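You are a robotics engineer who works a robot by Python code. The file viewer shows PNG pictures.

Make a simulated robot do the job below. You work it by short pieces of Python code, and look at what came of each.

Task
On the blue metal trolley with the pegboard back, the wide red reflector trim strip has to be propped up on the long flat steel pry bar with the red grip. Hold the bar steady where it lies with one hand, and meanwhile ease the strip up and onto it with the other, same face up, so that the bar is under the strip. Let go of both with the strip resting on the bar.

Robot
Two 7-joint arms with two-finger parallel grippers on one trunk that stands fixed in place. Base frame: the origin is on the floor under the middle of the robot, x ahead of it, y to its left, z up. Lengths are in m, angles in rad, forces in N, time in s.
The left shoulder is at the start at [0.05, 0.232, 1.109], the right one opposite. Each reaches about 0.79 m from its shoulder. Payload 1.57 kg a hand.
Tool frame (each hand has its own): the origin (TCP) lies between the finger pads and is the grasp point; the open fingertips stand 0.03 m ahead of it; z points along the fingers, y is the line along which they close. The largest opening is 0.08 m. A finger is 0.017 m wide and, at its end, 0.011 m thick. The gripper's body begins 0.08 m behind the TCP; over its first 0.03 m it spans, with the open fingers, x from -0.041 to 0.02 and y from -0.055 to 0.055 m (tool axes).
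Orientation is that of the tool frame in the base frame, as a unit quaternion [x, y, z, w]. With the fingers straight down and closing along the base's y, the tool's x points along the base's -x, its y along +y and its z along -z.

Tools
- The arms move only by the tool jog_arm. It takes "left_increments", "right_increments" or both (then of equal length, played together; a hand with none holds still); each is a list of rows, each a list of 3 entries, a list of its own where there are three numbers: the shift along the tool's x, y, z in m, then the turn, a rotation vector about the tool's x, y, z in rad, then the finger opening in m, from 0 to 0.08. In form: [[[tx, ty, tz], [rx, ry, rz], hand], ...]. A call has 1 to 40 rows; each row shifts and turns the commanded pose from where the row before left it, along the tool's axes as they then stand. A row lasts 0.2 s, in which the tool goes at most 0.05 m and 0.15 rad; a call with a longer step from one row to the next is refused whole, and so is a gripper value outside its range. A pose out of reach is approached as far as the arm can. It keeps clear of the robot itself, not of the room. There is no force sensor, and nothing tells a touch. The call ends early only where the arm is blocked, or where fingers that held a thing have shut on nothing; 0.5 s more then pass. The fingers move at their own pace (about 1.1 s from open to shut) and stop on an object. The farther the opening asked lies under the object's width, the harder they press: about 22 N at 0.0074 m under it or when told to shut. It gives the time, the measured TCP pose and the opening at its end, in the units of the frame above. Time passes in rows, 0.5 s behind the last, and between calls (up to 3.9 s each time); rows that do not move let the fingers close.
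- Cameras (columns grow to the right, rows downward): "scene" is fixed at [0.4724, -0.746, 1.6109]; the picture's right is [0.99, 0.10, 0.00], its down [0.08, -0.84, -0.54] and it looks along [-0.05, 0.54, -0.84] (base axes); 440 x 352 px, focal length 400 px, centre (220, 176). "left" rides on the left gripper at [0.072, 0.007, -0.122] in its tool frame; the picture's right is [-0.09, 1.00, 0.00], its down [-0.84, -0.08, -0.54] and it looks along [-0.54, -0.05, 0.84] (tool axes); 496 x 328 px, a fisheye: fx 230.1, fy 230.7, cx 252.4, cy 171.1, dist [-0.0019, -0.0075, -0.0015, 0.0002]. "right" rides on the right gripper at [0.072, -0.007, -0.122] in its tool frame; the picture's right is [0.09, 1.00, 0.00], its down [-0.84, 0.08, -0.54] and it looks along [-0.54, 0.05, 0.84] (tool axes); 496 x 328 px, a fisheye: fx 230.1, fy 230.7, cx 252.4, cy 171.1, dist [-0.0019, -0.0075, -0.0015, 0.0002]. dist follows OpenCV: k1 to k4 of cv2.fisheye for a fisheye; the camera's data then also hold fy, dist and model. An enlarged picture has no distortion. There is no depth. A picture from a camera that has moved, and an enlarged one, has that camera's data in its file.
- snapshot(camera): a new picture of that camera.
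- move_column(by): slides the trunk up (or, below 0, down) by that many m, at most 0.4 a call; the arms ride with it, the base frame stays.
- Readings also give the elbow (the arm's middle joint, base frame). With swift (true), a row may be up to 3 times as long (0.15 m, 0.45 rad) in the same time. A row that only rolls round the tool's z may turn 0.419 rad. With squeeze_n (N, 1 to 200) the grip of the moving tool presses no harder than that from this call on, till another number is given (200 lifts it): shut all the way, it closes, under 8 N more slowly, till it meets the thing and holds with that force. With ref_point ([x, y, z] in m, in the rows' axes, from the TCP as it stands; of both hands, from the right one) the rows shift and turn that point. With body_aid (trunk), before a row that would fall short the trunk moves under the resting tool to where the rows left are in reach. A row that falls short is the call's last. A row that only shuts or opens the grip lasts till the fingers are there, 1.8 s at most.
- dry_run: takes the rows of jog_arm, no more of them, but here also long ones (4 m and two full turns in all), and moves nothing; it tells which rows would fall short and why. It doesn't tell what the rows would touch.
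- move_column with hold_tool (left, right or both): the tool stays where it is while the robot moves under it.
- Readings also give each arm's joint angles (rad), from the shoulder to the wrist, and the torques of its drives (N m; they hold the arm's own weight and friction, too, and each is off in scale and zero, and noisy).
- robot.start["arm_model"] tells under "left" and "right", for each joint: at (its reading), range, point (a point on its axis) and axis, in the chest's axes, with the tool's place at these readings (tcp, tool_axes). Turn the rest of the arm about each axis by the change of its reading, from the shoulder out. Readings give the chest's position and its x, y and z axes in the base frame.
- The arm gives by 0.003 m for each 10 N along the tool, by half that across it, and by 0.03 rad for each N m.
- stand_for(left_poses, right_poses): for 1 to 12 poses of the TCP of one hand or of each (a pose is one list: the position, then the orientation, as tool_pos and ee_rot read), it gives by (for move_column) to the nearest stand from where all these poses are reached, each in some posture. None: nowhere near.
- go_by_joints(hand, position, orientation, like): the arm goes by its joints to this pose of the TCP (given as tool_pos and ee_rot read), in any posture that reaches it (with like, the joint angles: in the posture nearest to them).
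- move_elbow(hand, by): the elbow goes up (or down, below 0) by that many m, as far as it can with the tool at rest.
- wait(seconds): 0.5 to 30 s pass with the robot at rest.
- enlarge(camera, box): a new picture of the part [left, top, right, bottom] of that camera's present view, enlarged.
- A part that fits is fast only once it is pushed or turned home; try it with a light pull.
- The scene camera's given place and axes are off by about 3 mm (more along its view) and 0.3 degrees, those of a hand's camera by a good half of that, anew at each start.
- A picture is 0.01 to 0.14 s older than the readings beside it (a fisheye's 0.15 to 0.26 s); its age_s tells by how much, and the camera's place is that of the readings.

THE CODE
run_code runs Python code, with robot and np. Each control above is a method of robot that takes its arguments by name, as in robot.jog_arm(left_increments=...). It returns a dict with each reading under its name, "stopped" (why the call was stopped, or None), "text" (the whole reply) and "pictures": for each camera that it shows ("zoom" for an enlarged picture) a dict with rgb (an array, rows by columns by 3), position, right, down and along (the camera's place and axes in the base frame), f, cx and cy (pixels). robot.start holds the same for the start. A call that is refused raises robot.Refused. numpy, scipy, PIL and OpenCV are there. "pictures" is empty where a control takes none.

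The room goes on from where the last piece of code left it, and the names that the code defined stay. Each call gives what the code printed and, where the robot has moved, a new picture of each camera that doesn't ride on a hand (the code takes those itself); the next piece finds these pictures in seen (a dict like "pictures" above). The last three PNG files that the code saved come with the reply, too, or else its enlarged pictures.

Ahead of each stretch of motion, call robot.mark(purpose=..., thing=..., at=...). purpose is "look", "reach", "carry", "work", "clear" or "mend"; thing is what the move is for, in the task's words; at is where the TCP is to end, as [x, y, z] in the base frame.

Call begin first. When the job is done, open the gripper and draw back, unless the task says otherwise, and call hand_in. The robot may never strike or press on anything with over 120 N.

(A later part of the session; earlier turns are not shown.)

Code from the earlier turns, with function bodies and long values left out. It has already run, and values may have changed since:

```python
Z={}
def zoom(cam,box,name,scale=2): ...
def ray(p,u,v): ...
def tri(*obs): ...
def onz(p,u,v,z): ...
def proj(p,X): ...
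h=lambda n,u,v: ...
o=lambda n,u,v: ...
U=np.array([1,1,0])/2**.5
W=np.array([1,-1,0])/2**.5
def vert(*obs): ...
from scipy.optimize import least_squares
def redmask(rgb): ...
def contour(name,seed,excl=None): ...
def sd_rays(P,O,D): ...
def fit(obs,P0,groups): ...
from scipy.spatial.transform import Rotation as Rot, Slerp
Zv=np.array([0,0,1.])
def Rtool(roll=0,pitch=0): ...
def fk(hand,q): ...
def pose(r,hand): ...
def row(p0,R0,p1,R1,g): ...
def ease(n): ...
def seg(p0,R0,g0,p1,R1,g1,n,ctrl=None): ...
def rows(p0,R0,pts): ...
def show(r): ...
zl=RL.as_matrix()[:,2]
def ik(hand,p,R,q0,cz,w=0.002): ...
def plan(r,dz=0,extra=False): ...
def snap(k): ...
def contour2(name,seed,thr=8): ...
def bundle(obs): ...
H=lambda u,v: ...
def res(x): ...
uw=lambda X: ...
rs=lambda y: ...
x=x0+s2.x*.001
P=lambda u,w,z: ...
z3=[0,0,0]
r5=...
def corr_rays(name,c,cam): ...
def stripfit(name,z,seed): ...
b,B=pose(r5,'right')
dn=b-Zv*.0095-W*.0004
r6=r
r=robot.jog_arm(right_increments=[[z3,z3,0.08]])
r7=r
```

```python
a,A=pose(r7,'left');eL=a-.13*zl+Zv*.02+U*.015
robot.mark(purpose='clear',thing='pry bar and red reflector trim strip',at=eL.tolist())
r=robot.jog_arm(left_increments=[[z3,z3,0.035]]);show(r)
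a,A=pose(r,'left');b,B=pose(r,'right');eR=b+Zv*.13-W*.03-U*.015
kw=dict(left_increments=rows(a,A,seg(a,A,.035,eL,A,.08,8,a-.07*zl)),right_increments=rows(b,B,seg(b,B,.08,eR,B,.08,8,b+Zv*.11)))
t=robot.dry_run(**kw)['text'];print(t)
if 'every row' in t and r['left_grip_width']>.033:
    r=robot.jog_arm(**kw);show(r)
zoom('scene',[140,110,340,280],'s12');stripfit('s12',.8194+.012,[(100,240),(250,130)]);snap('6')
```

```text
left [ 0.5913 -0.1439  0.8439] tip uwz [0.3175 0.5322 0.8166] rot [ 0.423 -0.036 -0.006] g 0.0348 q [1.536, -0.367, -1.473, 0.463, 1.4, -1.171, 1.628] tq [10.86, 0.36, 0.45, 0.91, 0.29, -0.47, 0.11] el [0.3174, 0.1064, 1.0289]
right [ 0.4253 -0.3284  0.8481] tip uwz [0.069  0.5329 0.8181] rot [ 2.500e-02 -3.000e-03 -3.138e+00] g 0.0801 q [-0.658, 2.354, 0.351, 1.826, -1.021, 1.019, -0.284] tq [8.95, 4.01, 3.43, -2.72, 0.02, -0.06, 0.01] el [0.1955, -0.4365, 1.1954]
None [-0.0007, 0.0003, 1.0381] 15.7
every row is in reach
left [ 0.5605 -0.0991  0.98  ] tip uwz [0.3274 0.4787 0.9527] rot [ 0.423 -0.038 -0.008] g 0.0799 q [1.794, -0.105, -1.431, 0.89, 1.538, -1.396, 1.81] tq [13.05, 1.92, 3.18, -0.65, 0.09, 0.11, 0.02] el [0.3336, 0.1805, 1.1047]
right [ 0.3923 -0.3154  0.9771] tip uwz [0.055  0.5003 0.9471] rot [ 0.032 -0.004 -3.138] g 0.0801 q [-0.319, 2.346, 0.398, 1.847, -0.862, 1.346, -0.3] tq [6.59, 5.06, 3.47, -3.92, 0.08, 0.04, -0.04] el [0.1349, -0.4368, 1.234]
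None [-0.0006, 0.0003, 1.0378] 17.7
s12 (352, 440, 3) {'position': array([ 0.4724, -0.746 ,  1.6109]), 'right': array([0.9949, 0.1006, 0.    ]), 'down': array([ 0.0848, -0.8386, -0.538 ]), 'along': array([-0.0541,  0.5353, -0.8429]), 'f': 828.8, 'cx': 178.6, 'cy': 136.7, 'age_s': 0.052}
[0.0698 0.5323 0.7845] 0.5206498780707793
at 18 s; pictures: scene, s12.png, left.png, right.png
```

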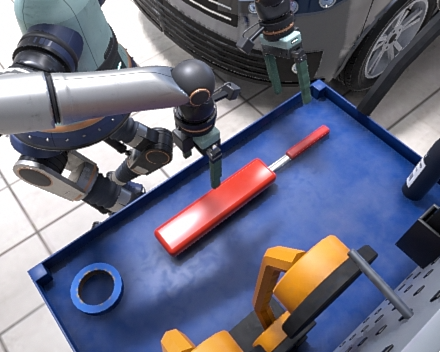

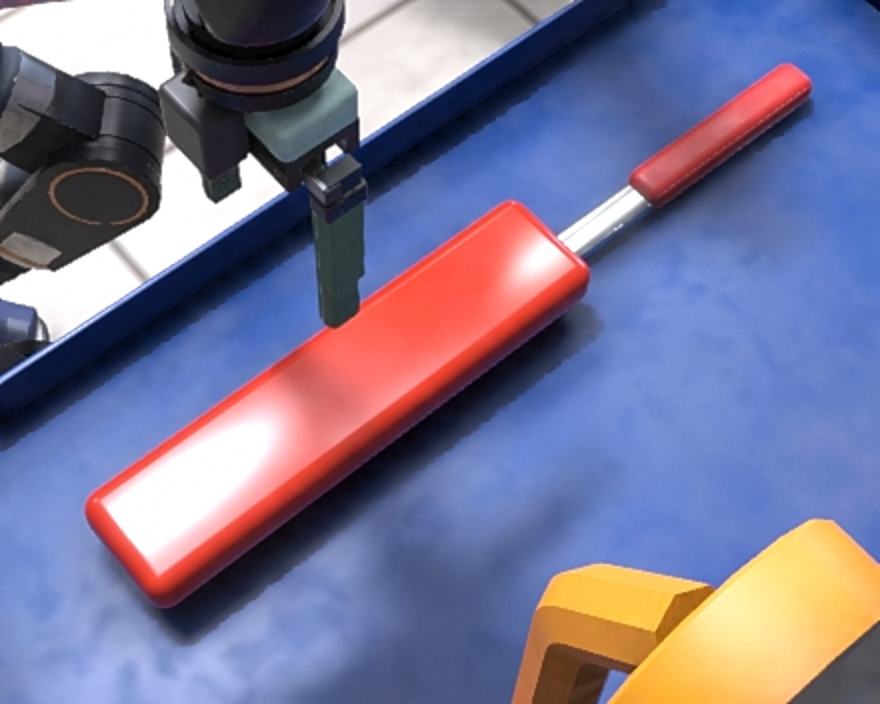

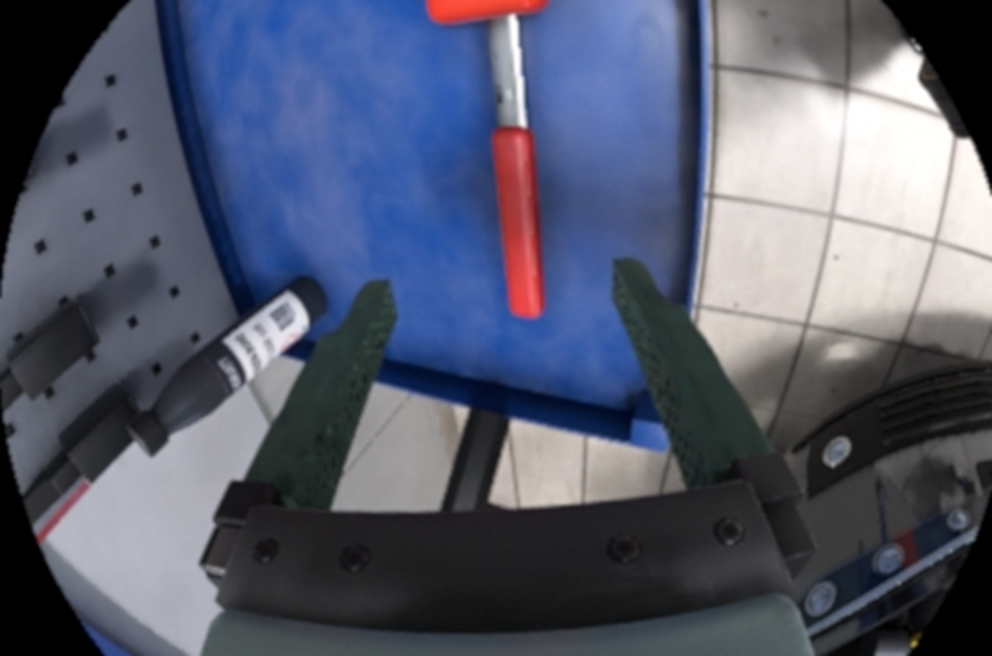

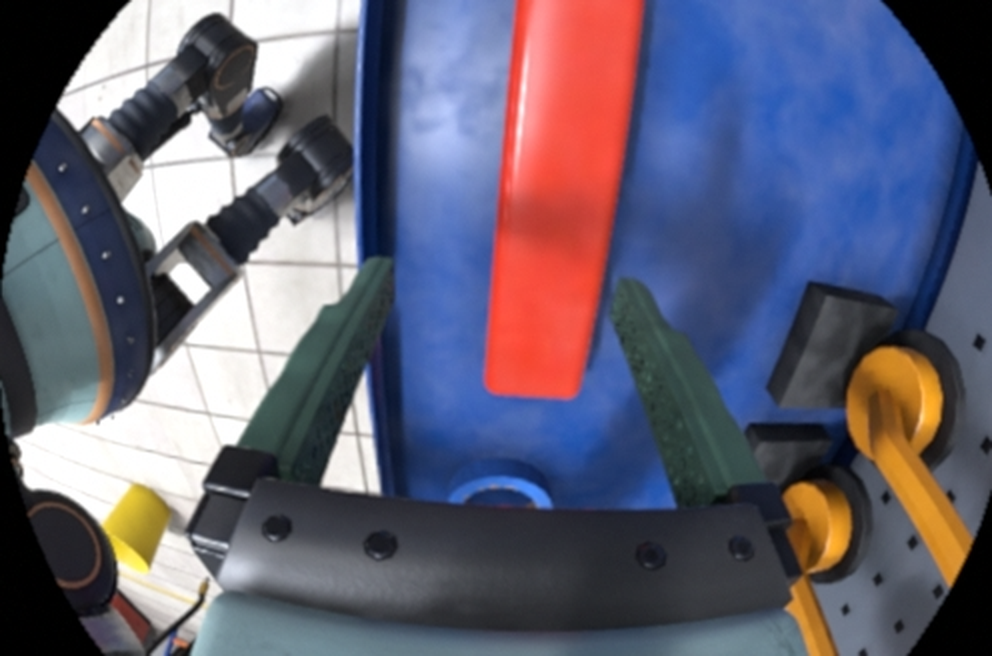

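Request:
hand_in()

```text
Handed in.
```

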